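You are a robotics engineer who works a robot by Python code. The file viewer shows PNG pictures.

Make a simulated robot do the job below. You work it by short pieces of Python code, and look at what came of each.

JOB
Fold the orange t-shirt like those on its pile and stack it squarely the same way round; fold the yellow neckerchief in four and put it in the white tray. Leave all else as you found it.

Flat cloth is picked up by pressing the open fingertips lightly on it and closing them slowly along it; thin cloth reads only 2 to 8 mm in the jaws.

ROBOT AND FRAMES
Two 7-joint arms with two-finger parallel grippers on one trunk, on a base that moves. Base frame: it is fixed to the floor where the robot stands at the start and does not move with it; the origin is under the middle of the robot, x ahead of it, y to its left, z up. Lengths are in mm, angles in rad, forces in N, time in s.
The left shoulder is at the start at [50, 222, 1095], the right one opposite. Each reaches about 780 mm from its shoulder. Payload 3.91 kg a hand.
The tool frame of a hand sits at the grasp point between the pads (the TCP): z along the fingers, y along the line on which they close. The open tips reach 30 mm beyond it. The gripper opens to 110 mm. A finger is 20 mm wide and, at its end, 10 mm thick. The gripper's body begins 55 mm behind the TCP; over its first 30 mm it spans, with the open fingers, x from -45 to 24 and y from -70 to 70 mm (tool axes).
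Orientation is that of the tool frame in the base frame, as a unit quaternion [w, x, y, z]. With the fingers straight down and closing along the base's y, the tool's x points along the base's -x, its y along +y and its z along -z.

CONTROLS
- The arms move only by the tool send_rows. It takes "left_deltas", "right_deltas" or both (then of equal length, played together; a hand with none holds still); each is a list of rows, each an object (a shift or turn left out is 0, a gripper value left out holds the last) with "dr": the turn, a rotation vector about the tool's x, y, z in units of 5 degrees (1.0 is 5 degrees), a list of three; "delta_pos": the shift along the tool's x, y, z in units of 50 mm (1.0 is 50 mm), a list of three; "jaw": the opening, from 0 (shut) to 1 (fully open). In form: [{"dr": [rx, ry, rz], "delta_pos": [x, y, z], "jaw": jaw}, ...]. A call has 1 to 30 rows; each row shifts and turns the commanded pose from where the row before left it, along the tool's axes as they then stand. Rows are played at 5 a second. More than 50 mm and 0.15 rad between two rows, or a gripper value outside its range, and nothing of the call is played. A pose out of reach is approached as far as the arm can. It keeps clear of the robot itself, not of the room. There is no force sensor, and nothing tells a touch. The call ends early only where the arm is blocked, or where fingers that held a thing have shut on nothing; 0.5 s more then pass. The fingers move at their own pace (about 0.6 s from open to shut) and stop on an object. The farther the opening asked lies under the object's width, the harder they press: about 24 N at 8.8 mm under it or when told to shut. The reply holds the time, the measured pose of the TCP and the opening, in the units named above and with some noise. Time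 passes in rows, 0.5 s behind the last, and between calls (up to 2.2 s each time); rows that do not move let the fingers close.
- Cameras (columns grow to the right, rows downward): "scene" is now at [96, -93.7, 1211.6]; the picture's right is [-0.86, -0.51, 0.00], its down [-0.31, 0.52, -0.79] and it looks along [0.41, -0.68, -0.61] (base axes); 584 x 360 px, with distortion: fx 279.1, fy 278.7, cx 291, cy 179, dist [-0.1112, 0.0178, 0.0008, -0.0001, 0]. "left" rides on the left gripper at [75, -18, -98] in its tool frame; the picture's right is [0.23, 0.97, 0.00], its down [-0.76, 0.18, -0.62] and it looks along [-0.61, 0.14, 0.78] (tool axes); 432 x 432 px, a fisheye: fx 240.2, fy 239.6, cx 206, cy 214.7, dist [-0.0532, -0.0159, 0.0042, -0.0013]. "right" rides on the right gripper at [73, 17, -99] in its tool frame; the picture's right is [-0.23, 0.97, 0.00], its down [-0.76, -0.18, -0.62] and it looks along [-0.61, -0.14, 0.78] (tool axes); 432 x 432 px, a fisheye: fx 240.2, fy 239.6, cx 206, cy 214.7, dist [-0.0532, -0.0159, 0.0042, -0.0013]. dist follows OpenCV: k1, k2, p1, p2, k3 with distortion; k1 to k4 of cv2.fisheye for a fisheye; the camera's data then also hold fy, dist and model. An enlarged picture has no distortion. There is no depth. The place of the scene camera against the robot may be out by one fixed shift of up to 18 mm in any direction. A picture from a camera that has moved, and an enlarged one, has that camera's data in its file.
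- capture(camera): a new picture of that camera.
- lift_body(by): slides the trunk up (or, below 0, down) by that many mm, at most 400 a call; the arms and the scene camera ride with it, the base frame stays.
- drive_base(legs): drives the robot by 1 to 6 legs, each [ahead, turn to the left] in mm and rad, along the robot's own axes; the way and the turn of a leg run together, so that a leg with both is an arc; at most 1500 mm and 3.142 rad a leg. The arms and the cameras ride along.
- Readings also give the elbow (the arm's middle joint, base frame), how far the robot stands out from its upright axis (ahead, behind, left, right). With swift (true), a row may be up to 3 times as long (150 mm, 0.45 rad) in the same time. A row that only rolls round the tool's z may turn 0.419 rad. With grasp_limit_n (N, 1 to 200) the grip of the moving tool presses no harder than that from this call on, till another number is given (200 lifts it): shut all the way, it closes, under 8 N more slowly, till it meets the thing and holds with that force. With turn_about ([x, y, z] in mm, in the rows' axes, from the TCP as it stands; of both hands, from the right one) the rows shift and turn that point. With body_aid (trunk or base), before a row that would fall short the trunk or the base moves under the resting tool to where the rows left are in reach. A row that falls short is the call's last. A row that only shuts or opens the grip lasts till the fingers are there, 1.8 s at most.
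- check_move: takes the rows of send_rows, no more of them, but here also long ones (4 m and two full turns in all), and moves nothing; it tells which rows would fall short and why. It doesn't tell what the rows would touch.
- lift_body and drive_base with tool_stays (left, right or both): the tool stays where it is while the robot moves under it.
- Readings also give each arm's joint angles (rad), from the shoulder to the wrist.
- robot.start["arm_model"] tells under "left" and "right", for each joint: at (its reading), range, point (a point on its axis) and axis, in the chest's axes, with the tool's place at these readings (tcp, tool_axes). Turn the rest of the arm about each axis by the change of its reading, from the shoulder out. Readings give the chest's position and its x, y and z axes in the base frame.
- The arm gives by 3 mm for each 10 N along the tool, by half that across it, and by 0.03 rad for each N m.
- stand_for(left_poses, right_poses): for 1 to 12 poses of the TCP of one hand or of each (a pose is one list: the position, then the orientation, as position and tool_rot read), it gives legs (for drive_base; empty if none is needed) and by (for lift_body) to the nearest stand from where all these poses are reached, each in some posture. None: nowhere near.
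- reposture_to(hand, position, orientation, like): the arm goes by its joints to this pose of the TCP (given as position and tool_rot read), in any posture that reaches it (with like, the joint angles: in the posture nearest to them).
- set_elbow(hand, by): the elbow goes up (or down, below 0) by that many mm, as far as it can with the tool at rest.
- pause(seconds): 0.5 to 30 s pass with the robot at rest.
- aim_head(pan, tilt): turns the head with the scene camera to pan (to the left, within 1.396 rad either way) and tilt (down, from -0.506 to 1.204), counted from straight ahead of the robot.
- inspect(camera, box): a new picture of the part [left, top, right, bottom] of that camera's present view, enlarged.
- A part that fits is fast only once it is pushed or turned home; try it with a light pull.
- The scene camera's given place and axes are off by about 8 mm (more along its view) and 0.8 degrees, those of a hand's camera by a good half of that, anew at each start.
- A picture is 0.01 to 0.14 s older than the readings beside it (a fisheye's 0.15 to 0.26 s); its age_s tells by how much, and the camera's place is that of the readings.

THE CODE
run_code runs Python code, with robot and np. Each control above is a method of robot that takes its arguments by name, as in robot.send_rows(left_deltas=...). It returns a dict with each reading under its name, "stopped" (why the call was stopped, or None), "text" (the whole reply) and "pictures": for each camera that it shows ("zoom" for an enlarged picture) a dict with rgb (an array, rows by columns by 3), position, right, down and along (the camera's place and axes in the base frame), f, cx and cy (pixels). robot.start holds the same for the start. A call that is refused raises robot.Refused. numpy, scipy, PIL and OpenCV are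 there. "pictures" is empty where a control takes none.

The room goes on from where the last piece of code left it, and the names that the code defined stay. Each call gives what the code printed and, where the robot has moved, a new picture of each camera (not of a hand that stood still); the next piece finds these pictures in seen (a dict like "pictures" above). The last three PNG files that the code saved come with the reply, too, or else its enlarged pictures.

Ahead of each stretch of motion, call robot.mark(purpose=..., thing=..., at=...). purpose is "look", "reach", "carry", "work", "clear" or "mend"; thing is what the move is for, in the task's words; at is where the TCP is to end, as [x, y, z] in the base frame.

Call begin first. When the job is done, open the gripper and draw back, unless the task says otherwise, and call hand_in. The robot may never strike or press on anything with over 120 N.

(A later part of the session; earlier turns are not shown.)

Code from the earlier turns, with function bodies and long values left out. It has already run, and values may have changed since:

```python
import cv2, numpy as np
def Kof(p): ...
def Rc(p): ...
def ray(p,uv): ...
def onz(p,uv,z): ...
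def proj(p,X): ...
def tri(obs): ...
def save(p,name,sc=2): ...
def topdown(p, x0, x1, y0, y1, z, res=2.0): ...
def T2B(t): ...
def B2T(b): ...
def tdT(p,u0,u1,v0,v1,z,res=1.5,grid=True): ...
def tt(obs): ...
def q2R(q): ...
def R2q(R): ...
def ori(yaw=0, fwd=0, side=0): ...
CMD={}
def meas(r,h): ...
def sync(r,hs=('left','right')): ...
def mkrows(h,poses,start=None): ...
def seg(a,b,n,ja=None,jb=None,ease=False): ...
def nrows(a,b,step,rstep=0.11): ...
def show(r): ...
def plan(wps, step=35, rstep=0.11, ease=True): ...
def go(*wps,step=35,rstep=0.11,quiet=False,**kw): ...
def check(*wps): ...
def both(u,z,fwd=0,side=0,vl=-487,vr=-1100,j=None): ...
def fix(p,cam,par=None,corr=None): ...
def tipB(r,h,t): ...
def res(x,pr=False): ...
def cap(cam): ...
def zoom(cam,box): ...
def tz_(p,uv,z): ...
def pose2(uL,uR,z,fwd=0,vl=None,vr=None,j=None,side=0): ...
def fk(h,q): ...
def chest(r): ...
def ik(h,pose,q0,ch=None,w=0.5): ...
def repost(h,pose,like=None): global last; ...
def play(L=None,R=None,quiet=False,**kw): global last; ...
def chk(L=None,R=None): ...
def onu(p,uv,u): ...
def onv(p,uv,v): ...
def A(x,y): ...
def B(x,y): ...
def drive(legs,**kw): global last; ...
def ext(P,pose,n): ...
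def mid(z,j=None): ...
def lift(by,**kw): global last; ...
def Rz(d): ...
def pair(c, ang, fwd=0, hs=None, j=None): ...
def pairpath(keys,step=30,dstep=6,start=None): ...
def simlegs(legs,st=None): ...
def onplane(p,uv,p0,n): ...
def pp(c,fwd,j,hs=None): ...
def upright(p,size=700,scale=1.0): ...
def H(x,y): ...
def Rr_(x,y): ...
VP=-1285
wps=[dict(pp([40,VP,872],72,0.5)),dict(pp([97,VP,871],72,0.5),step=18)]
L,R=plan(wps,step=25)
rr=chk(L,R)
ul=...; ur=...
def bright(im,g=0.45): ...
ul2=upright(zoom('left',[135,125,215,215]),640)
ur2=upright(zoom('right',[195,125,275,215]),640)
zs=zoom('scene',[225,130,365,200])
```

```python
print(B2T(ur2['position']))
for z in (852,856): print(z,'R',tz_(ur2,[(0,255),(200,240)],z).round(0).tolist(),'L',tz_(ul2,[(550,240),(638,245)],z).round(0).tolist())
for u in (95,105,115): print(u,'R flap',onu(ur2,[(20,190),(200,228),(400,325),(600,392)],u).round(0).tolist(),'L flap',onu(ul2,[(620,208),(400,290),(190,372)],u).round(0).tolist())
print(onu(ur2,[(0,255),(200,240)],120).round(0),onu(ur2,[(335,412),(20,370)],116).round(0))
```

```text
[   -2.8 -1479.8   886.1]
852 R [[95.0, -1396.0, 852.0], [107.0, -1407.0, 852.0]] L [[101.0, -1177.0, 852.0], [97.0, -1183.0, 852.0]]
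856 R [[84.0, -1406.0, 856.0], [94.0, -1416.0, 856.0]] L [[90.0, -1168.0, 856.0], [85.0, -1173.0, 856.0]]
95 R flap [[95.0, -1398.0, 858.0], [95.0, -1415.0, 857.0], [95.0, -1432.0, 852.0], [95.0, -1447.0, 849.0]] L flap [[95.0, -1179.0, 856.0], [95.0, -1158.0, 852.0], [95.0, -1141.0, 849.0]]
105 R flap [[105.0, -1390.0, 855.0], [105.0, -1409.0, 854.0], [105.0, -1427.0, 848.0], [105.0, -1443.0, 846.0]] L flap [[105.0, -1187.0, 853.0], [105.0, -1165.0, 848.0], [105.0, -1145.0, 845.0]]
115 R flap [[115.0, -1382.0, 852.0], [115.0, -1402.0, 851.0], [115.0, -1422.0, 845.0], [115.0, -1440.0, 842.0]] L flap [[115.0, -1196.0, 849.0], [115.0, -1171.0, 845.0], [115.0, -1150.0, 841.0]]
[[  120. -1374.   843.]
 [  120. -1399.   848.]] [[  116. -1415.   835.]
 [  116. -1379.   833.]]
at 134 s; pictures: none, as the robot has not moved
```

```python
HS=125.
r=go(dict(pp([103,VP,871],72,0.5),n=2))
if abs(meas(r,'left')[0][0]-103)<3 and abs(meas(r,'right')[0][0]-103)<3:
    r=go(dict(pp([101,VP,895],72,0.36),n=3),dict(pp([116,VP,895],72,0.34),n=3))
    ul=upright(zoom('left',[125,85,285,245]),640); ur=upright(zoom('right',[135,90,295,250]),640)
    save(bright(np.hstack([ul['rgb'],ur['rgb']]),0.6),'b.png',1)
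```

```text
NOTE ["left joints allow a turn about the tool's z of: [3.84, -3.665]", "right joints allow a turn about the tool's z of: [3.665, -3.84]"]
left at [  101.8 -1159.4   871.3] err [-1.2  0.6  0.3] rot err 0.005 gap 55.5 q [1.026, 0.536, -2.039, 1.749, -0.443, -1.395, 0.532] elbow [ -97.9 -924.1 1094. ]
right at [  102.1 -1410.1   871.8] err [-0.9 -0.1  0.8] rot err 0.006 gap 55.9 q [1.007, 0.557, -2.004, 1.749, -0.468, -1.349, 0.51] elbow [ -110.3 -1647.1  1092. ]
t 134.4 base [ -376.5 -1277.4] hd -0.006 chest [ -374.3 -1280.1  1239.2] stopped None
NOTE ["left joints allow a turn about the tool's z of: [3.84, -3.84]", "right joints allow a turn about the tool's z of: [3.84, -3.84]"]
left at [  115.2 -1159.5   894.6] err [-0.8  0.5 -0.4] rot err 0.005 gap 36.5 q [1.07, 0.564, -2.002, 1.792, -0.401, -1.37, 0.489] elbow [ -95.3 -916.8 1107. ]
right at [  114.7 -1410.5   894.6] err [-1.3 -0.5 -0.4] rot err 0.005 gap 36.9 q [1.049, 0.581, -1.967, 1.791, -0.419, -1.333, 0.456] elbow [ -106.9 -1653.3  1104. ]
t 136.0 base [ -376.6 -1277.4] hd -0.006 chest [ -374.1 -1280.3  1239.2] stopped None
at 136 s; pictures: scene, right, left, b.png
```

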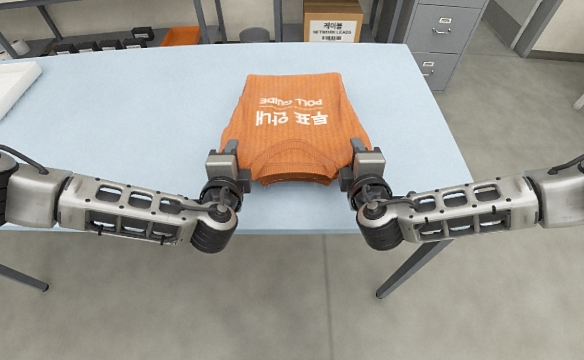

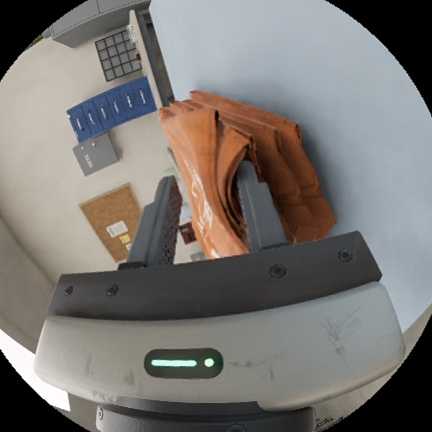

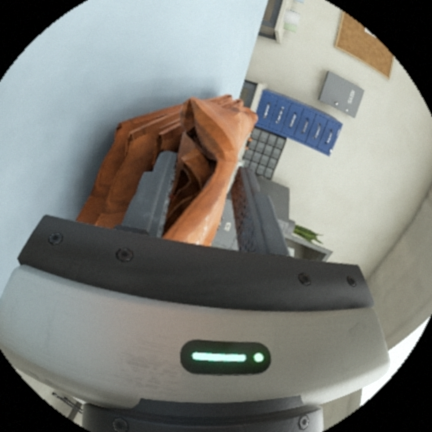

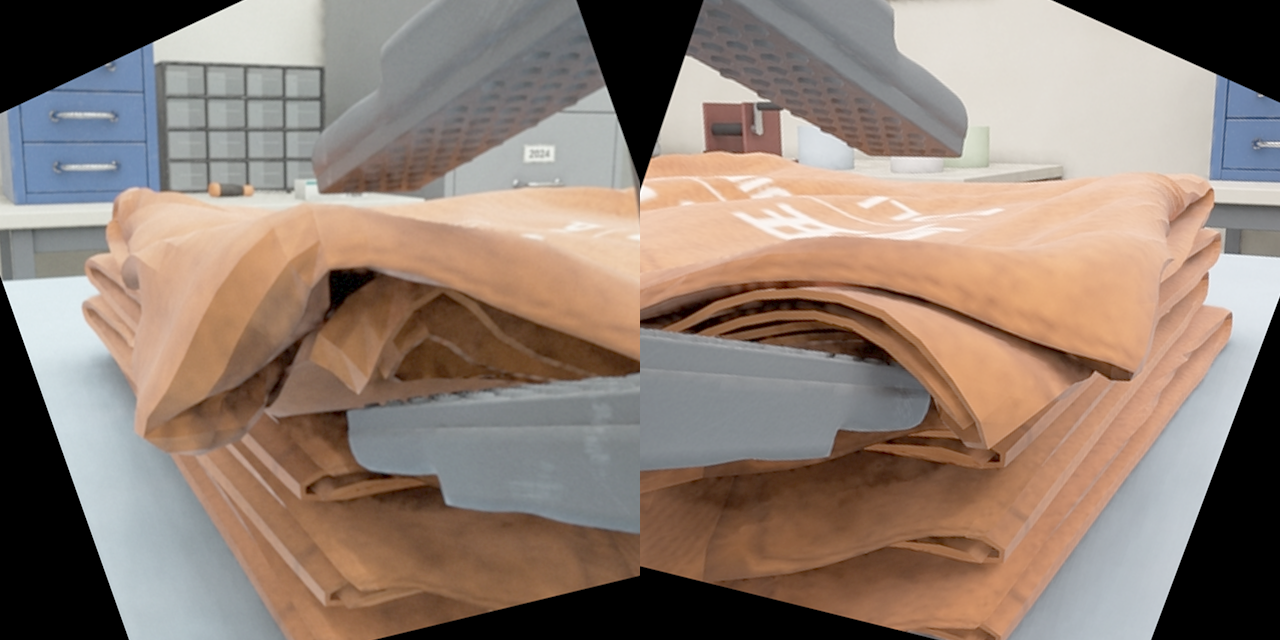

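```python
r=go(dict(pp([118,VP,885],72,0.0),n=4),dict(pp([118,VP,885],72,0.0),n=1))
if min(r['left_finger_gap'],r['right_finger_gap'])>3:
    wps=[dict(pp([130,VP,950],68,0)),dict(pp([185,VP,1060],55,0)),dict(pp([265,VP,1160],42,0)),dict(pp([295,VP,1240],36,0))]
    L,R=plan(wps,step=30); rr=chk(L,R)
    if 'every row is in reach' in rr['text']:
        robot.mark(purpose='mend',thing='orange t-shirt',at=[float(a) for a in T2B([295,VP+125,1240])])
        r=play(L,R)
```

```text
NOTE ["left joints allow a turn about the tool's z of: [3.84, -3.665]", "right joints allow a turn about the tool's z of: [3.84, -3.84]"]
left at [  117.5 -1159.7   885.2] err [-0.5  0.3  0.2] rot err 0.005 gap 7.3 q [1.052, 0.55, -2.004, 1.751, -0.415, -1.356, 0.508] elbow [ -95.8 -921.2 1102. ]
right at [  117.8 -1409.7   885.3] err [-0.2  0.3  0.3] rot err 0.006 gap 6.0 q [1.045, 0.56, -1.986, 1.747, -0.426, -1.323, 0.485] elbow [ -104.9 -1647.2  1102. ]
t 137.2 base [ -376.6 -1277.4] hd -0.006 chest [ -374.1 -1280.3  1239.8] stopped None
every row is in reach
NOTE ["left joints allow a turn about the tool's z of: [2.094, -4.014]", "right joints allow a turn about the tool's z of: [4.014, -2.094]"]
left at [  295.  -1159.6  1240.3] err [0.  0.4 0.3] rot err 0.006 gap 6.9 q [1.848, 0.295, -1.527, 0.967, 1.318, -1.332, -0.867] elbow [ -41.7 -993.8 1319. ]
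right at [  295.1 -1410.1  1239.2] err [ 0.1 -0.1 -0.8] rot err 0.005 gap 6.0 q [1.833, 0.276, -1.499, 0.934, 1.311, -1.337, -0.908] elbow [  -45.1 -1568.   1316. ]
t 141.9 base [ -376.5 -1277.4] hd -0.006 chest [ -373.9 -1280.4  1238.7] stopped None
at 142 s; pictures: scene, right, left
```

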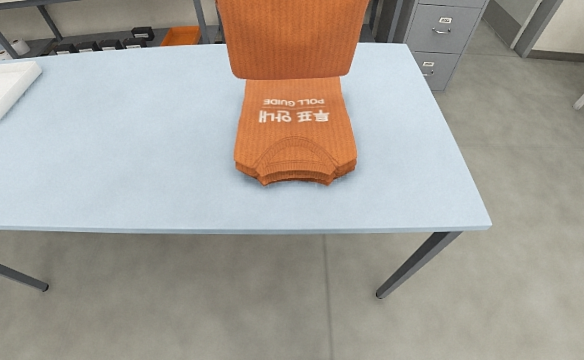

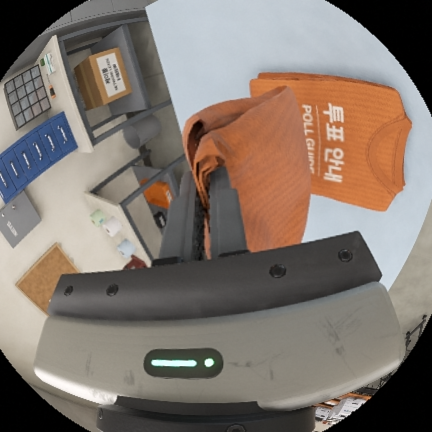

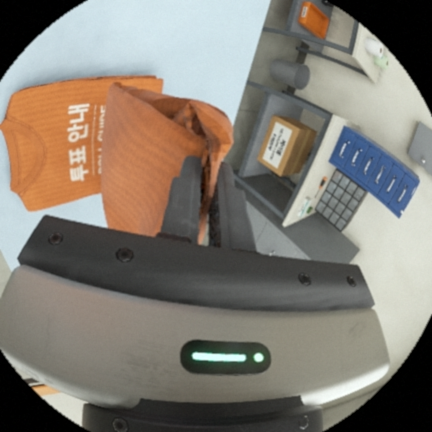

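```python
r=robot.aim_head(pan=0.0,tilt=0.55); last=r
def front(p,u,v0,v1,z0,z1,res=0.7):
    vs=np.arange(v1,v0,-res); zs_=np.arange(z1,z0,-res); Zz,Vv=np.meshgrid(zs_,vs,indexing='ij')
    uv=proj(p,T2B(np.c_[np.full(Zz.size,u),Vv.ravel(),Zz.ravel()])).reshape(*Zz.shape,2).astype(np.float32)
    im=cv2.remap(np.array(p['rgb'],np.uint8),uv[...,0],uv[...,1],cv2.INTER_CUBIC); ov=im.copy()
    for z in range(int(np.ceil(z0/50)*50),int(z1),50):
        y=int((z1-z)/res); cv2.line(ov,(0,y),(im.shape[1],y),(0,0,160),1); cv2.putText(ov,str(z),(2,y-2),0,.45,(0,0,255),1)
    for v in range(int(np.ceil(v0/50)*50),int(v1),50):
        x=int((v1-v)/res); cv2.line(ov,(x,0),(x,im.shape[0]),(0,0,160),1); cv2.putText(ov,str(v),(x+2,12),0,.45,(0,0,255),1)
    return cv2.addWeighted(im,.55,ov,.45,0)
zs=zoom('scene',[170,15,420,215])
save(front(zs,320,-1500,-1070,880,1290),'a.png',1)
zr=zoom('right',[160,70,320,230]); zl=zoom('left',[90,60,250,220])
save(bright(np.hstack([zr['rgb'],zl['rgb']]),0.7),'b.png',1.5)
```

```text
at 146 s; pictures: scene, a.png, b.png
```

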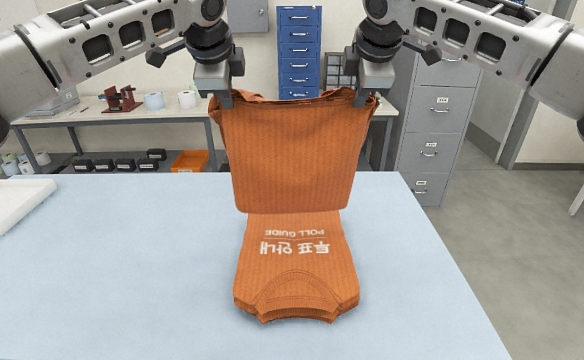

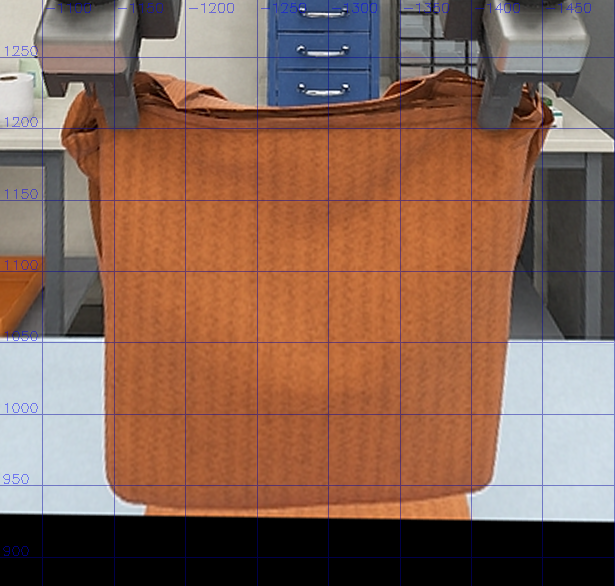

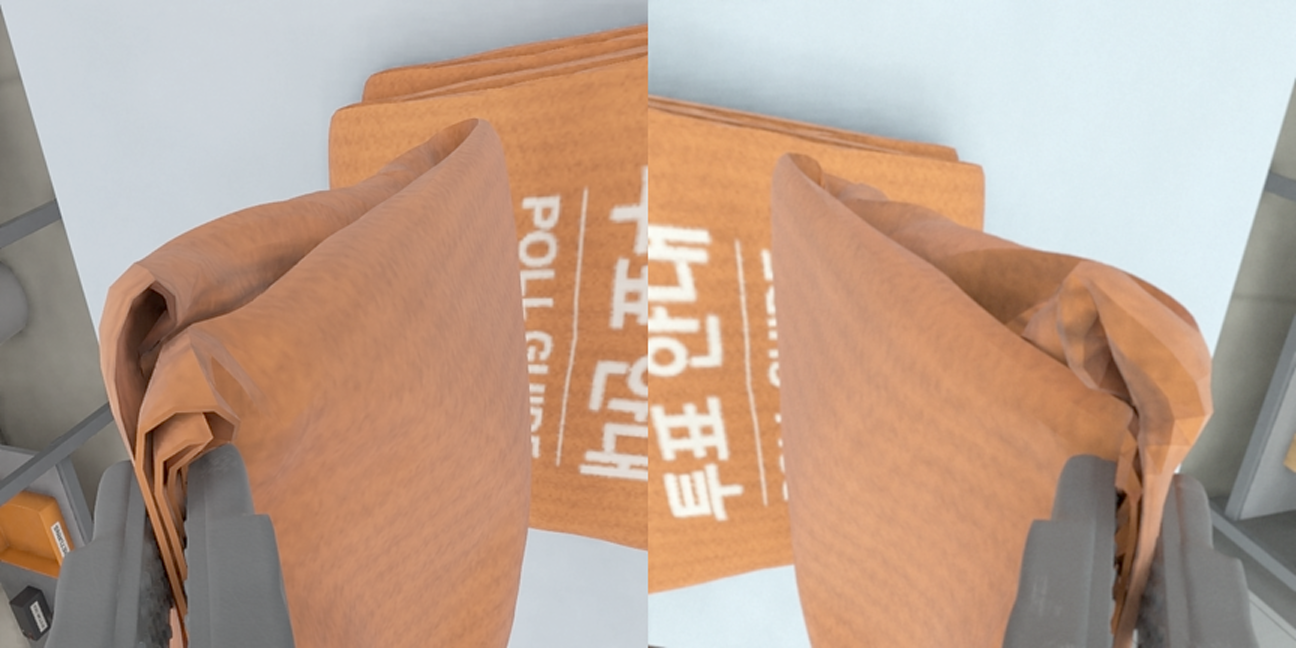

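```python
r=drive([[130,0]])
wps=[dict(pp([330,VP,1255],14,0))]
L,R=plan(wps,step=30)
sh=[(0,-45),(0,45),(0,-45),(0,45),(0,-45),(0,45),(0,0),(55,10),(-55,10),(55,10),(-55,10),(55,10),(-55,10),(0,0)]
L2_=[pair([330,VP+a,1255+b],0,14,j=0)[0] for a,b in sh]; R2__=[pair([330,VP+a,1255+b],0,14,j=0)[1] for a,b in sh]
rr=chk(L+L2_,R+R2__)
if 'every row is in reach' in rr['text']:
    r=play(L,R,quiet=True); r=play(L2_,R2__,swift=True)
    zs=zoom('scene',[140,40,450,300])
    save(front(zs,338,-1500,-1070,880,1290),'a.png',1)
    zr=zoom('right',[140,60,310,230]); zl=zoom('left',[100,50,270,220])
    save(bright(np.hstack([zr['rgb'],zl['rgb']]),0.7),'b.png',1.5)
```

```text
left at [  424.6 -1160.9  1239.9] err [0. 0. 0.] rot err 0.000 gap 6.9 q [1.848, 0.293, -1.525, 0.96, 1.319, -1.335, -0.873] elbow [  87.5 -996.3 1319. ]
right at [  424.1 -1411.5  1239.1] err [0. 0. 0.] rot err 0.000 gap 6.0 q [1.834, 0.279, -1.499, 0.939, 1.311, -1.339, -0.904] elbow [   82.9 -1569.9  1316. ]
t 147.2 base [ -244.2 -1282. ] hd -0.012 chest [ -244.3 -1281.5  1238.6] stopped None
every row is in reach
NOTE ["left joints allow a turn about the tool's z of: [2.094, -3.84]", "right joints allow a turn about the tool's z of: [3.84, -2.094]"]
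NOTE ["left joints allow a turn about the tool's z of: [2.094, -3.84]", "right joints allow a turn about the tool's z of: [3.84, -2.094]"]
left at [  328.9 -1154.6  1254.5] err [-1.1  5.4 -0.5] rot err 0.005 gap 6.8 q [1.909, 0.353, -1.454, 1.075, 1.574, -1.744, -0.836] elbow [  77.7 -978.6 1336. ]
right at [  328.3 -1403.3  1256.4] err [-1.7  6.7  1.4] rot err 0.003 gap 5.5 q [1.936, 0.302, -1.499, 1.026, 1.614, -1.723, -0.848] elbow [   73.3 -1575.7  1344. ]
t 154.2 base [ -243.7 -1281.9] hd -0.012 chest [ -244.4 -1281.8  1239.1] stopped None
at 156 s; pictures: scene, right, left, a.png, b.png
```

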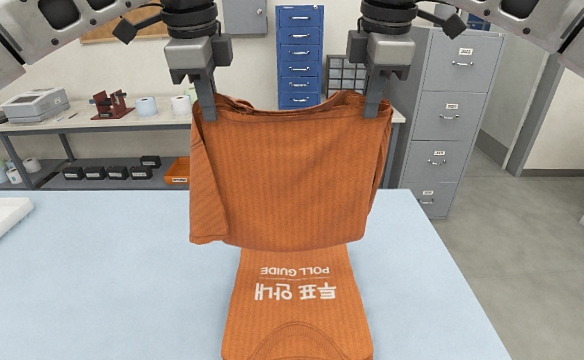

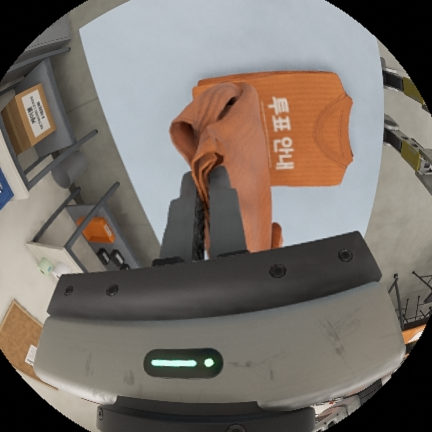

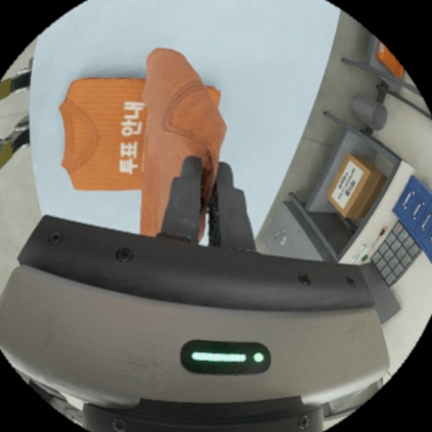

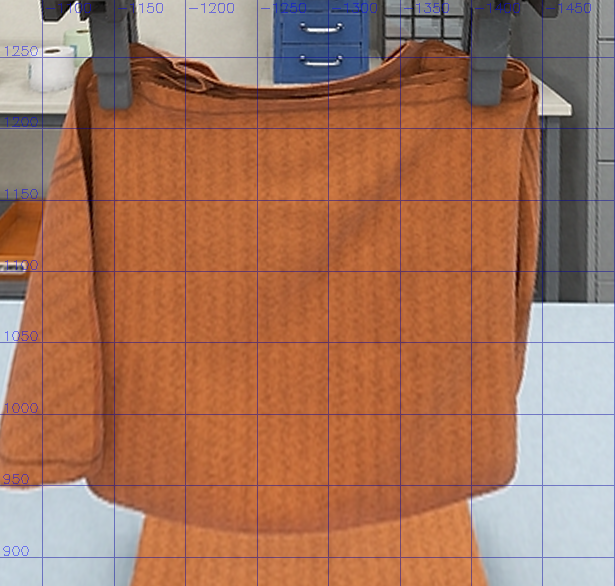

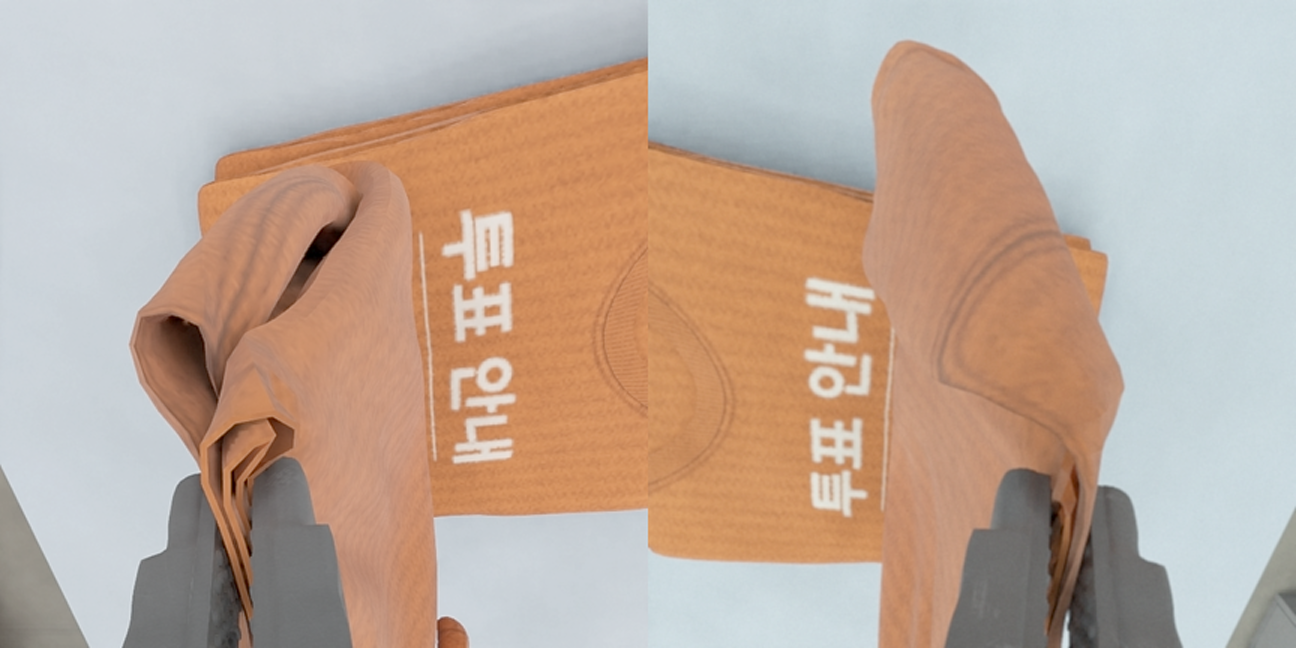

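```python
sync(last)
robot.mark(purpose='mend',thing='orange t-shirt',at=[float(a) for a in T2B([90,-835,842])])
legs=[[-50,0.6],[0,0.971],[505,0],[0,-1.571]]
print(simlegs(legs))
r=drive(legs)
r=robot.aim_head(pan=0.0,tilt=0.8); last=r
```

```text
[(-292, -1296, np.float64(0.59)), (-292, -1296, np.float64(1.561)), (-287, -791, np.float64(1.561)), (-287, -791, np.float64(-0.01))]
left at [ 279.6 -659.  1254. ] err [0. 0. 0.] rot err 0.000 gap 6.6 q [1.906, 0.351, -1.449, 1.073, 1.569, -1.745, -0.838] elbow [  26.4 -486.  1335. ]
right at [ 281.1 -908.2 1256. ] err [0. 0. 0.] rot err 0.000 gap 5.5 q [1.93, 0.302, -1.492, 1.03, 1.609, -1.724, -0.843] elbow [   27.7 -1084.1  1343. ]
t 167.1 base [-298.8 -793.5] hd -0.002 chest [-292.8 -792.  1239.1] stopped None
at 169 s; pictures: scene, right, left
```

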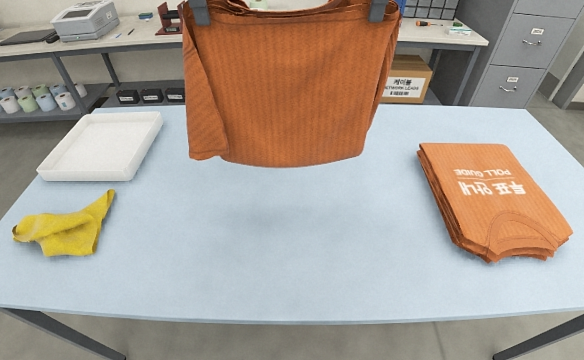

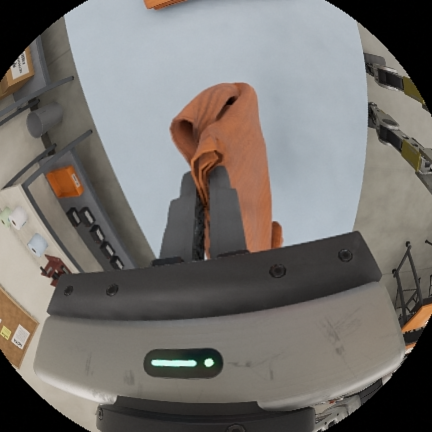

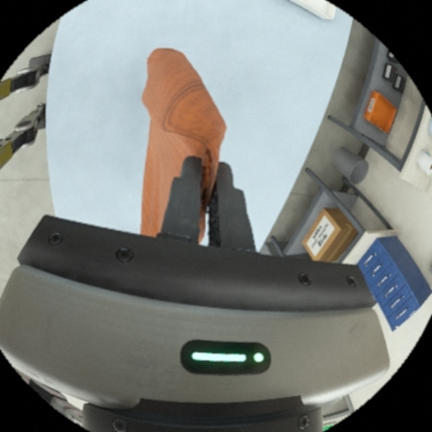

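```python
st=[280.3,-783.6,1255,0,14]
keys=[[395,-783,1140,0,32],[360,-835,1070,0,36],[250,-920,965,0,42],[140,-945,875,0,48],[85,-945,846,0,50]]
L,R=pairpath(keys,start=st,step=30); rr=chk(L,R)
if 'every row is in reach' in rr['text']:
    r=play(L,R)
```

```text
every row is in reach
NOTE ["left joints allow a turn about the tool's z of: [4.014, -3.316]", "right joints allow a turn about the tool's z of: [4.887, -3.665]"]
left at [  84.3 -825.4  846.8] err [-0.7 -5.4  0.8] rot err 0.004 gap 6.6 q [1.066, 0.051, -2.072, 1.714, 0.15, -1.576, 0.508] elbow [  13.  -572.3 1086. ]
right at [   86.  -1075.9   844.8] err [ 1.  -5.9 -1.2] rot err 0.005 gap 5.5 q [0.867, 1.178, -1.89, 2.068, -0.375, -0.942, 0.354] elbow [ -147.4 -1282.8  1149. ]
t 174.6 base [-298.8 -793.5] hd -0.002 chest [-293.  -792.4 1238.8] stopped None
at 175 s; pictures: scene, right, left
```

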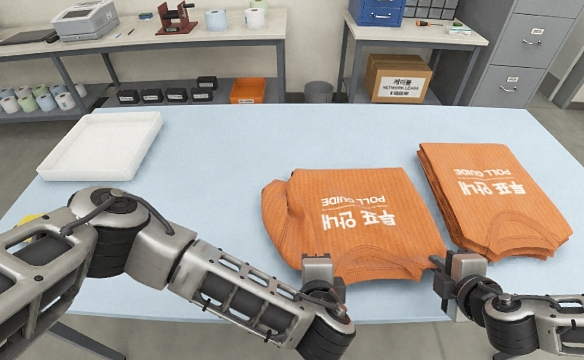

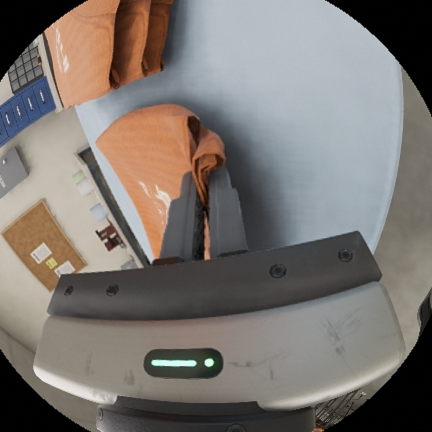

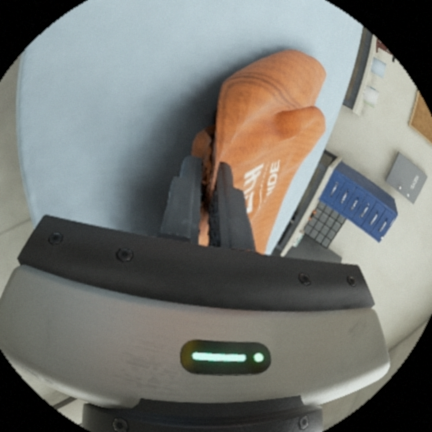

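```python
sync(last)
zs=zoom('scene',[245,155,465,300]); save(zs,'a.png',2)
ul=upright(zoom('left',[170,35,340,205]),640); ur=upright(zoom('right',[85,80,255,250]),640)
save(bright(np.hstack([ul['rgb'],ur['rgb']]),0.8),'b.png',1)
```

```text
at 175 s; pictures: a.png, b.png
```

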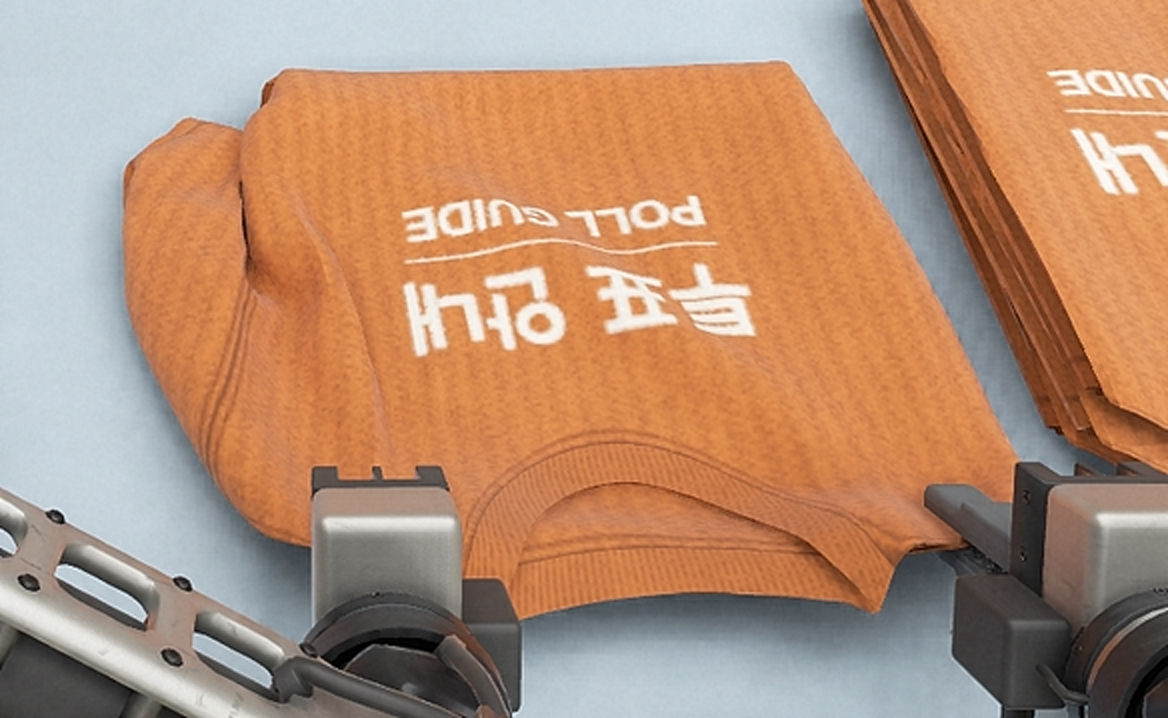

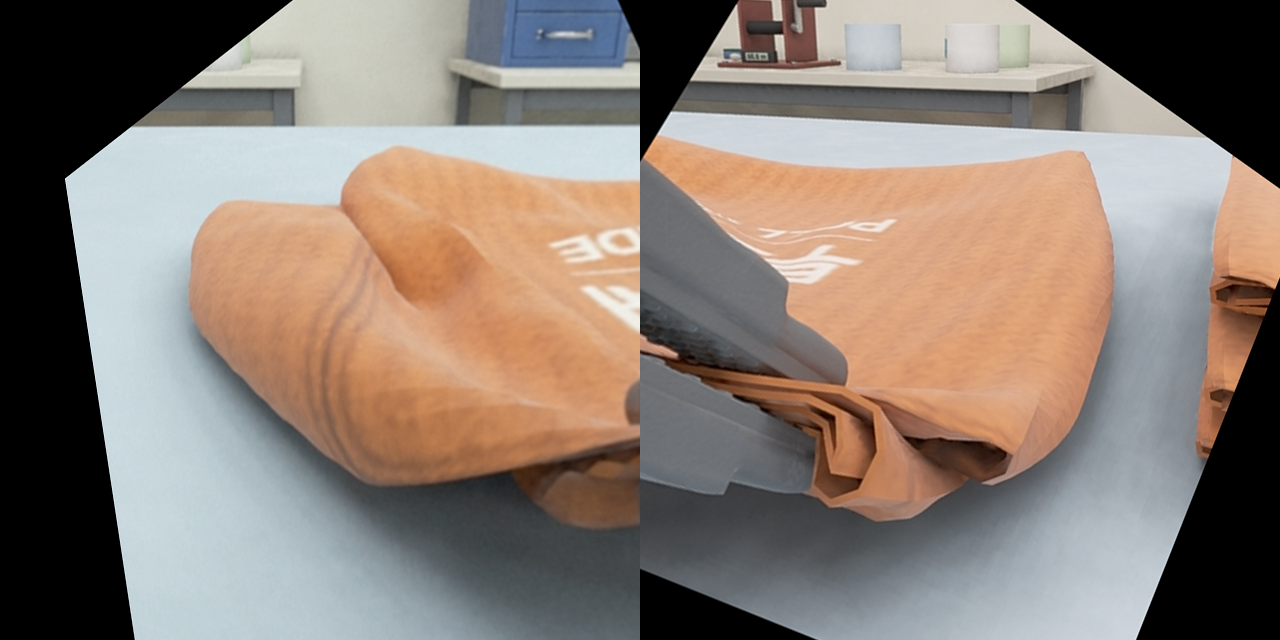

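```python
np.set_printoptions(precision=2)
def oax(z,x):
    z=np.array(z,float); z/=np.linalg.norm(z); x=np.array(x,float); x-=z*(x@z); x/=np.linalg.norm(x)
    return np.stack([x,np.cross(z,x),z],1)
def trial(h,seq,q=None):
    q=np.array(last[h+'_joint angles']) if q is None else q; prev=None
    for name,base,P,Q in seq:
        ch=(np.array([base[0],base[1],base[2]],float),Rz(base[3] if len(base)>3 else 0))
        loc=(ch[1].T@(np.array(P,float)-ch[0]),ch[1].T@Q)
        if prev is None: prev=fk(h,q)[:2]
        for p_,Q_,_ in seg(prev,loc,5): q,e,el=ik(h,(p_,Q_),q,(np.zeros(3),np.eye(3)))
        prev=loc; print(' ',h,name,q,'err %.0f'%e,(ch[0]+ch[1]@el).round(0))
B1=(-500,-793,1240); B2=(-330,-793,1240); B3=(-150,-830,1100)
trial('right',[('pre',B1,[-100,-775,815],ori(90,75)),('grasp',B1,[-35,-825,835],ori(90,75)),('lift',B1,[80,-950,1100],ori(90,30)),
 ('side',B1,[60,-1100,1150],oax([.4,.8,-.4],[0,-.5,-1])),('hang',B2,[0,-1110,1340],oax([.35,.94,0],[0,0,-1])),
 ('mid',B3,[300,-1110,1000],oax([.3,.9,-.3],[-.7,0,-.7])),('end',B3,[490,-1110,840],oax([.32,.69,-.64],[-1,0,0]))])
trial('left',[('pre',B1,[-100,-680,900],ori(-90,60)),('grasp',B1,[-35,-815,815],ori(-90,75)),('lift',B1,[0,-650,950],oax([.7,-.6,-.3],[0.3,.5,.7])),
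 ('hang',B2,[0,-470,1340],oax([.35,-.94,0],[0,0,1])),('mid',B3,[300,-470,1000],oax([.3,-.9,-.3],[.7,0,.7])),('end',B3,[490,-470,840],oax([.32,-.69,-.64],[1,0,0]))])
np.set_printoptions(precision=1)
```

```text
right pre [ 0.61  0.12 -1.84  1.39 -0.7  -1.51  0.41] err 0 [ -283. -1033.   993.]
  right grasp [ 0.73  0.27 -1.79  1.45 -0.63 -1.37  0.41] err 0 [ -258. -1077.  1020.]
  right lift [ 1.42  0.6  -1.28  1.58  1.03 -1.46 -0.64] err 0 [ -196. -1168.  1207.]
  right side [ 0.99  1.   -0.67  1.27  2.13 -1.22 -1.28] err 0 [ -298. -1258.  1159.]
  right hang [ 0.04  1.13  0.74  1.95  2.54 -1.27 -0.66] err 0 [ -260. -1290.  1126.]
  right mid [ 0.37  1.14 -0.17  1.71  2.29 -1.18 -0.39] err 0 [  -35. -1321.   988.]
  right end [ 1.13  0.5  -0.73  0.48  1.73 -1.3  -0.17] err 0 [  149. -1183.   999.]
  left pre [ 1.26  0.49 -2.26  2.1  -0.13 -1.58  0.6 ] err 0 [-197. -443. 1146.]
  left grasp [ 0.95 -0.05 -2.22  1.21 -0.25 -1.47  0.7 ] err 0 [-216. -601. 1058.]
  left lift [ 1.64  0.73 -2.56  1.82 -1.08 -0.71  0.29] err 0 [-220. -381. 1240.]
  left hang [ 0.85  2.   -0.76  1.94 -2.85 -1.16  1.61] err 0 [-355. -295. 1324.]
  left mid [-0.62  2.06  0.    1.46 -2.75 -1.24  1.8 ] err 0 [  -3. -345. 1202.]
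  left end [-1.14  2.56  0.07  1.13 -2.44 -0.8   2.34] err 75 [ 135. -444. 1185.]
at 175 s; pictures: none, as the robot has not moved
```

```python
np.set_printoptions(precision=2)
trial('left',[('pre0',B1,[-110,-650,900],ori(-30,60)),('pre',B1,[-110,-680,880],ori(40,70)),('pre2',B1,[-100,-780,830],ori(90,75)),('grasp',B1,[-35,-815,815],ori(90,75)),('lift',B1,[0,-650,950],oax([.7,-.6,-.3],[-0.3,-.5,-.7])),
 ('hang',B2,[0,-470,1340],oax([.35,-.94,0],[0,0,-1])),('mid',B3,[300,-470,1000],oax([.3,-.9,-.3],[-.7,0,-.7])),('end',B3,[490,-470,840],oax([.32,-.69,-.64],[-1,0,0]))])
print()
trial('left',[('pre0',B1,[-110,-650,900],ori(-150,60)),('pre',B1,[-110,-680,880],ori(-220,70)),('pre2',B1,[-100,-780,830],ori(90,75)),('grasp',B1,[-35,-815,815],ori(90,75)),('lift',B1,[0,-650,950],oax([.7,-.6,-.3],[-0.3,-.5,-.7])),
 ('hang',B2,[0,-470,1340],oax([.35,-.94,0],[0,0,-1])),('mid',B3,[300,-470,1000],oax([.3,-.9,-.3],[-.7,0,-.7])),('end',B3,[490,-470,840],oax([.32,-.69,-.64],[-1,0,0]))])
np.set_printoptions(precision=1)
```

```text
left pre0 [ 0.96  0.75 -1.95  2.16 -0.34 -1.48  1.37] err 0 [-265. -382. 1102.]
  left pre [ 0.61  0.65 -1.7   1.99 -0.69 -1.45  2.5 ] err 0 [-309. -406. 1035.]
  left pre2 [-0.28 -0.14 -0.56  1.57 -1.57 -0.56  2.99] err 6 [-516. -624.  954.]
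  left grasp [-0.06 -0.27 -0.49  1.28 -1.57 -0.53  2.99] err 12 [-450. -661.  956.]
  left lift [ 0.7   0.97 -1.27  1.82 -0.42 -0.15  2.19] err 0 [-327. -336. 1103.]
  left hang [ 0.76  2.05 -0.71  1.94  0.36  1.18  1.54] err 0 [-355. -300. 1341.]
  left mid [ 0.59  1.36 -0.53  1.46 -0.52  1.28  2.45] err 0 [ -45. -319. 1049.]
  left end [ 1.27  0.51 -0.9   0.14 -1.24  1.37  2.72] err 16 [ 159. -476. 1032.]

  left pre0 [ 1.47  0.39 -2.56  2.16 -0.07 -1.6  -0.17] err 0 [-174. -467. 1195.]
  left pre [ 1.31  0.24 -2.56  1.99 -0.15 -1.78 -1.34] err 0 [-173. -511. 1148.]
  left pre2 [ 1.13 -0.12 -2.56  1.54  0.   -1.75 -2.17] err 0 [-191. -619. 1100.]
  left grasp [ 1.1  -0.2  -2.52  1.21  0.04 -1.5  -2.22] err 0 [-200. -642. 1094.]
  left lift [ 1.64  0.73 -2.56  1.82 -1.08 -0.71 -2.85] err 0 [-220. -381. 1240.]
  left hang [ 0.85  2.   -0.76  1.94 -2.85 -1.16 -1.53] err 0 [-355. -295. 1324.]
  left mid [-0.62  2.06  0.    1.46 -2.75 -1.24 -1.34] err 0 [  -3. -345. 1202.]
  left end [-1.14  2.56  0.07  1.13 -2.44 -0.8  -0.81] err 75 [ 135. -444. 1185.]
at 175 s; pictures: none, as the robot has not moved
```

```python
r=drive([[-135,0]])
def rel(h,d,j=None,Q=None):
    p,R_=CMD[h]; t=(p+np.array(d,float),R_ if Q is None else Q)
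    return t if j is None else t+(j,)
r=go(dict(left=rel('left',[-4,0,0],0.3),right=rel('right',[-4,0,0],0.3),n=2),dict(left=rel('left',[-14,0,-6],0.45),right=rel('right',[-14,0,-6],0.45),n=2),quiet=True)
r=drive([[-70,0]])
```

```text
left at [ -52.  -825.4  846.7] err [0. 0. 0.] rot err 0.000 gap 6.6 q [1.066, 0.051, -2.072, 1.712, 0.15, -1.576, 0.508] elbow [-122.8 -572.3 1086. ]
right at [  -50.8 -1075.9   844.8] err [0. 0. 0.] rot err 0.000 gap 5.5 q [0.867, 1.178, -1.89, 2.07, -0.374, -0.942, 0.354] elbow [ -283.2 -1282.7  1149. ]
t 176.6 base [-430.  -790.3] hd 0.000 chest [-429.6 -792.2 1238.7] stopped None
NOTE ["left joints allow a turn about the tool's z of: [4.014, -3.316]", "right joints allow a turn about the tool's z of: [4.887, -3.665]"]
left at [-135.3 -825.4  840.7] err [0. 0. 0.] rot err 0.000 gap 49.6 q [1.038, 0.044, -2.086, 1.723, 0.127, -1.602, 0.525] elbow [-196.8 -574.5 1079. ]
right at [ -133.9 -1076.    838.7] err [0. 0. 0.] rot err 0.000 gap 49.5 q [0.829, 1.183, -1.897, 2.079, -0.426, -0.963, 0.384] elbow [ -356.9 -1282.8  1146. ]
t 179.4 base [-499.1 -793.6] hd -0.002 chest [-498.9 -792.1 1238.8] stopped None
at 180 s; pictures: scene, right, left
```

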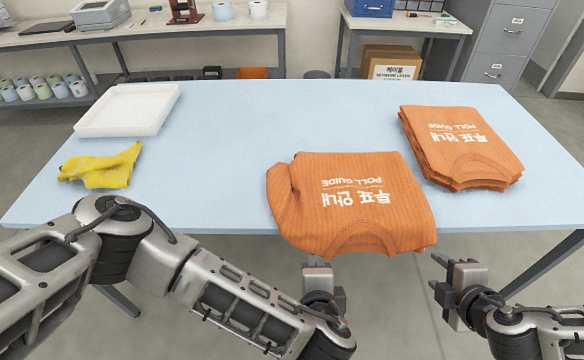

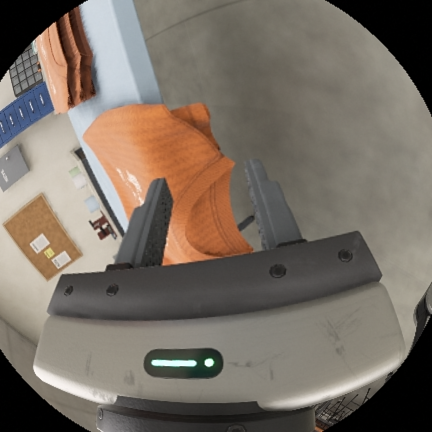

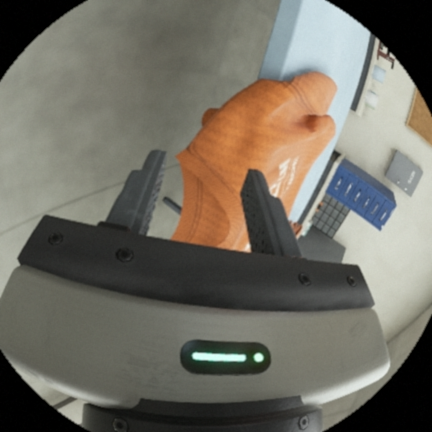

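```python
zs=zoom('scene',[255,190,365,265]); 
ul=upright(zoom('left',[160,55,320,215]),700)
save(zs,'a.png',2); save(bright(ul['rgb'],0.8),'b.png',1)
print(B2T(ul['position']),B2T(zs['position']))
```

```text
[-222.2 -757.1  894.5] [-364.3 -790.3 1338.3]
at 181 s; pictures: a.png, b.png
```

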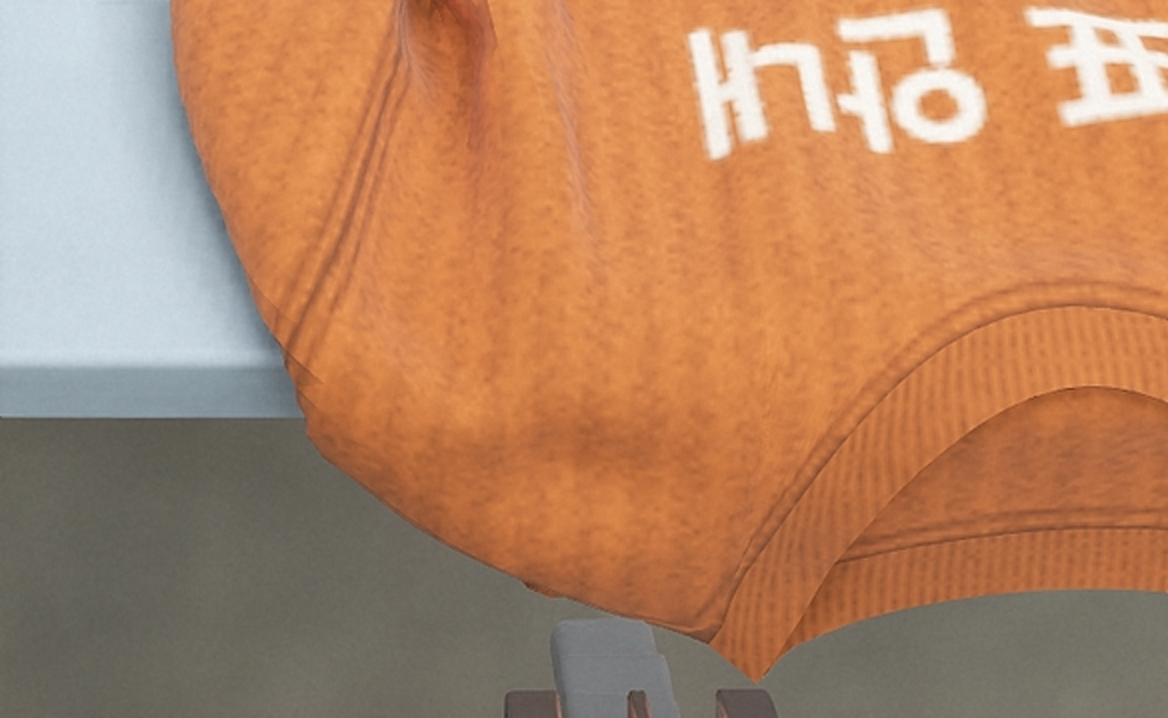

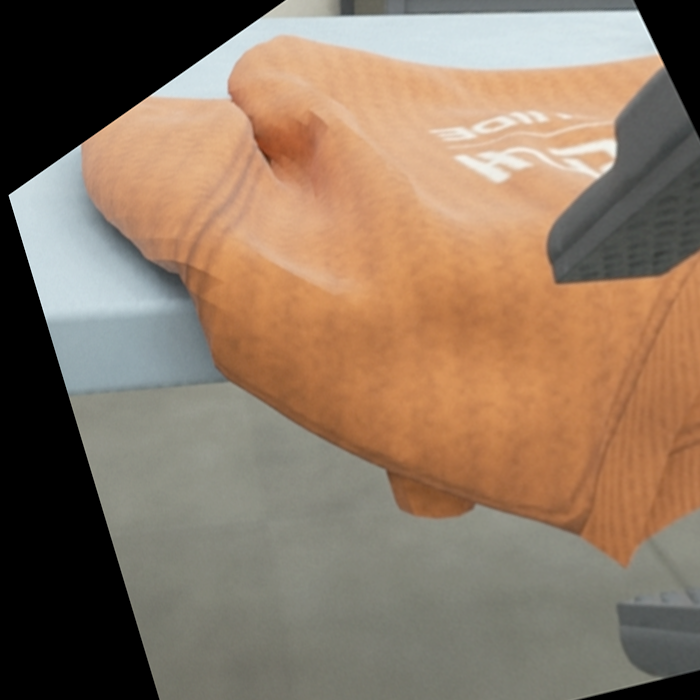

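```python
print('collar tip',tt([(zs,H(757,682)),(ul,(626,567))]))
print('collar base',tt([(zs,H(708,642)),(ul,(582,534))]))
print('left corner',tt([(zs,H(310,440)),(ul,(216,366))]))
print('seam at edge',tt([(zs,H(290,360)),(ul,(185,275))]))
print('hem bit',tt([(zs,H(527,588)),(ul,(397,510))]),tt([(zs,H(560,597)),(ul,(440,517))]))
# shoulder edge: match along epipolar lines
edge=np.array([(216,366),(260,398),(320,437),(385,468),(470,500),(530,520),(582,534)],float)
E=np.vstack([np.linspace(edge[i],edge[i+1],20) for i in range(len(edge)-1)])
for uv in [(370,492),(440,540),(525,580),(600,610)]:
    best=min((max(tri([(zs,H(*uv)),(ul,tuple(e))])[1]),tuple(e)) for e in E); print(uv,tt([(zs,H(*uv)),(ul,best[1])]))
print('table edge',tz_(zs,[H(100,367)],799),tz_(ul,[(100,313)],799))
```

```text
collar tip (array([ -39.8, -873.4,  724.8]), [0.5, 0.5])
collar base (array([ -34.1, -861. ,  734.3]), [0.3, 0.3])
left corner (array([  -6.8, -761.3,  784.6]), [0.4, 0.4])
seam at edge (array([   0.3, -756.1,  808.6]), [1.3, 1.3])
hem bit (array([ -19.3, -812.8,  737.8]), [3.3, 3.3]) (array([ -21.9, -823.1,  736.2]), [1.3, 1.3])
(370, 492) (array([ -15.4, -776.1,  774.6]), [0.2, 0.2])
(440, 540) (array([ -22.7, -793.4,  764.4]), [0.2, 0.2])
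(525, 580) (array([ -28. , -814.8,  754. ]), [0.2, 0.2])
(600, 610) (array([ -31.8, -833.5,  745.9]), [0.0, 0.0])
table edge [[   5.  -710.2  799. ]] [[   1.8 -731.7  799. ]]
at 181 s; pictures: none, as the robot has not moved
```

```python
wps=[dict(left=([-110,-680,915],ori(-55,35),0.5),right=([-115,-930,815],ori(90,70),0.73)),
     dict(left=([-60,-590,980],ori(-20,22),0.5),right=([-80,-792,800],ori(90,80),0.73)),
     dict(right=([-27,-792,798],ori(90,80),0.73),step=18)]
L,R=plan(wps,step=32); rr=chk(L,R)
if 'every row is in reach' in rr['text']:
    robot.mark(purpose='mend',thing='orange t-shirt',at=[float(a) for a in T2B([-35,-822,850])])
    r=play(L,R)
    ur=upright(zoom('right',[130,80,310,260]),700); save(bright(ur['rgb'],0.8),'b.png',1)
```

```text
every row is in reach
NOTE ["left joints allow a turn about the tool's z of: [4.014, -2.269]", "right joints allow a turn about the tool's z of: [2.618, -3.84]"]
left at [ -60.  -590.   979.8] err [ 0.  -0.  -0.2] rot err 0.002 gap 55.5 q [1.243, 0.956, -1.485, 2.087, 0.963, -1.349, 0.834] elbow [-270.  -338.1 1180. ]
right at [ -26.4 -791.6  797.9] err [ 0.6  0.4 -0.1] rot err 0.004 gap 80.5 q [0.641, 0.082, -1.784, 1.091, -0.789, -1.307, 0.545] elbow [ -273.6 -1019.3   998. ]
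t 184.3 base [-499.5 -793.7] hd -0.002 chest [-498.7 -792.1 1239.2] stopped None
at 184 s; pictures: scene, right, left, b.png
```

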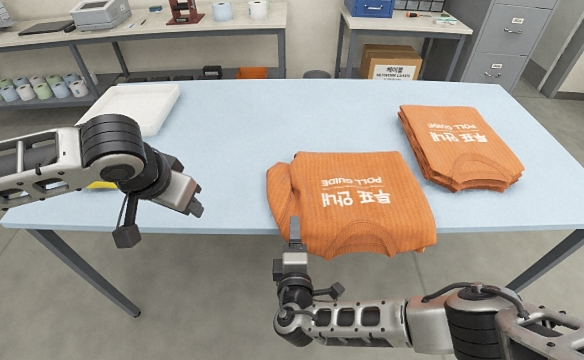

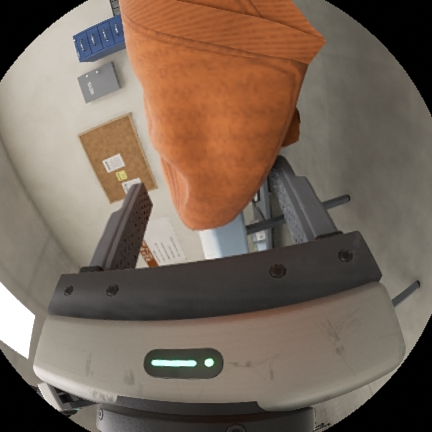

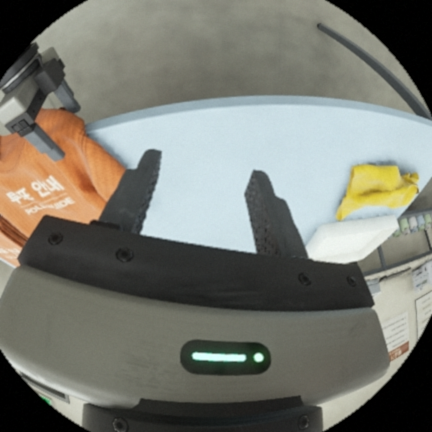

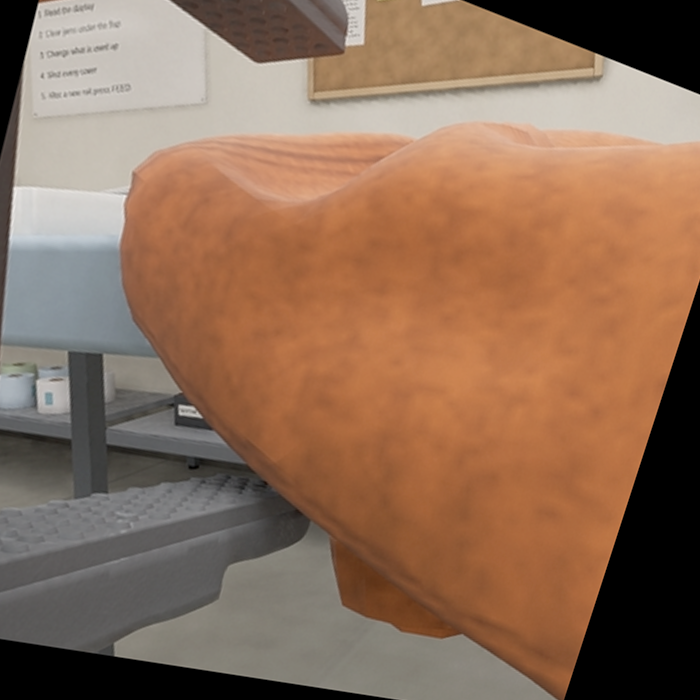

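```python
Q=ori(90,80)
r=go(dict(right=([-44,-793,818],Q,0.64),n=2),dict(right=([-56,-797,840],Q,0.5),n=2),dict(right=([-52,-818,853],Q,0.38),n=3))
ur=upright(zoom('right',[130,80,310,260]),700); save(bright(ur['rgb'],0.8),'b.png',1)
zs=zoom('scene',[255,190,365,265]); save(zs,'a.png',2)
```

```text
NOTE ["right joints allow a turn about the tool's z of: [2.967, -3.84]"]
left at [ -60.1 -590.2  979.9] err [-0.1 -0.2 -0.1] rot err 0.002 gap 55.5 q [1.244, 0.956, -1.485, 2.089, 0.965, -1.349, 0.834] elbow [-270.  -338.1 1180. ]
right at [ -52.  -817.7  853. ] err [-0.   0.3  0. ] rot err 0.002 gap 41.6 q [0.691, 0.274, -1.778, 1.504, -0.749, -1.454, 0.382] elbow [ -266.  -1076.3  1011. ]
t 186.2 base [-499.5 -793.7] hd -0.002 chest [-498.8 -792.1 1238.7] stopped None
at 187 s; pictures: scene, right, b.png, a.png
```

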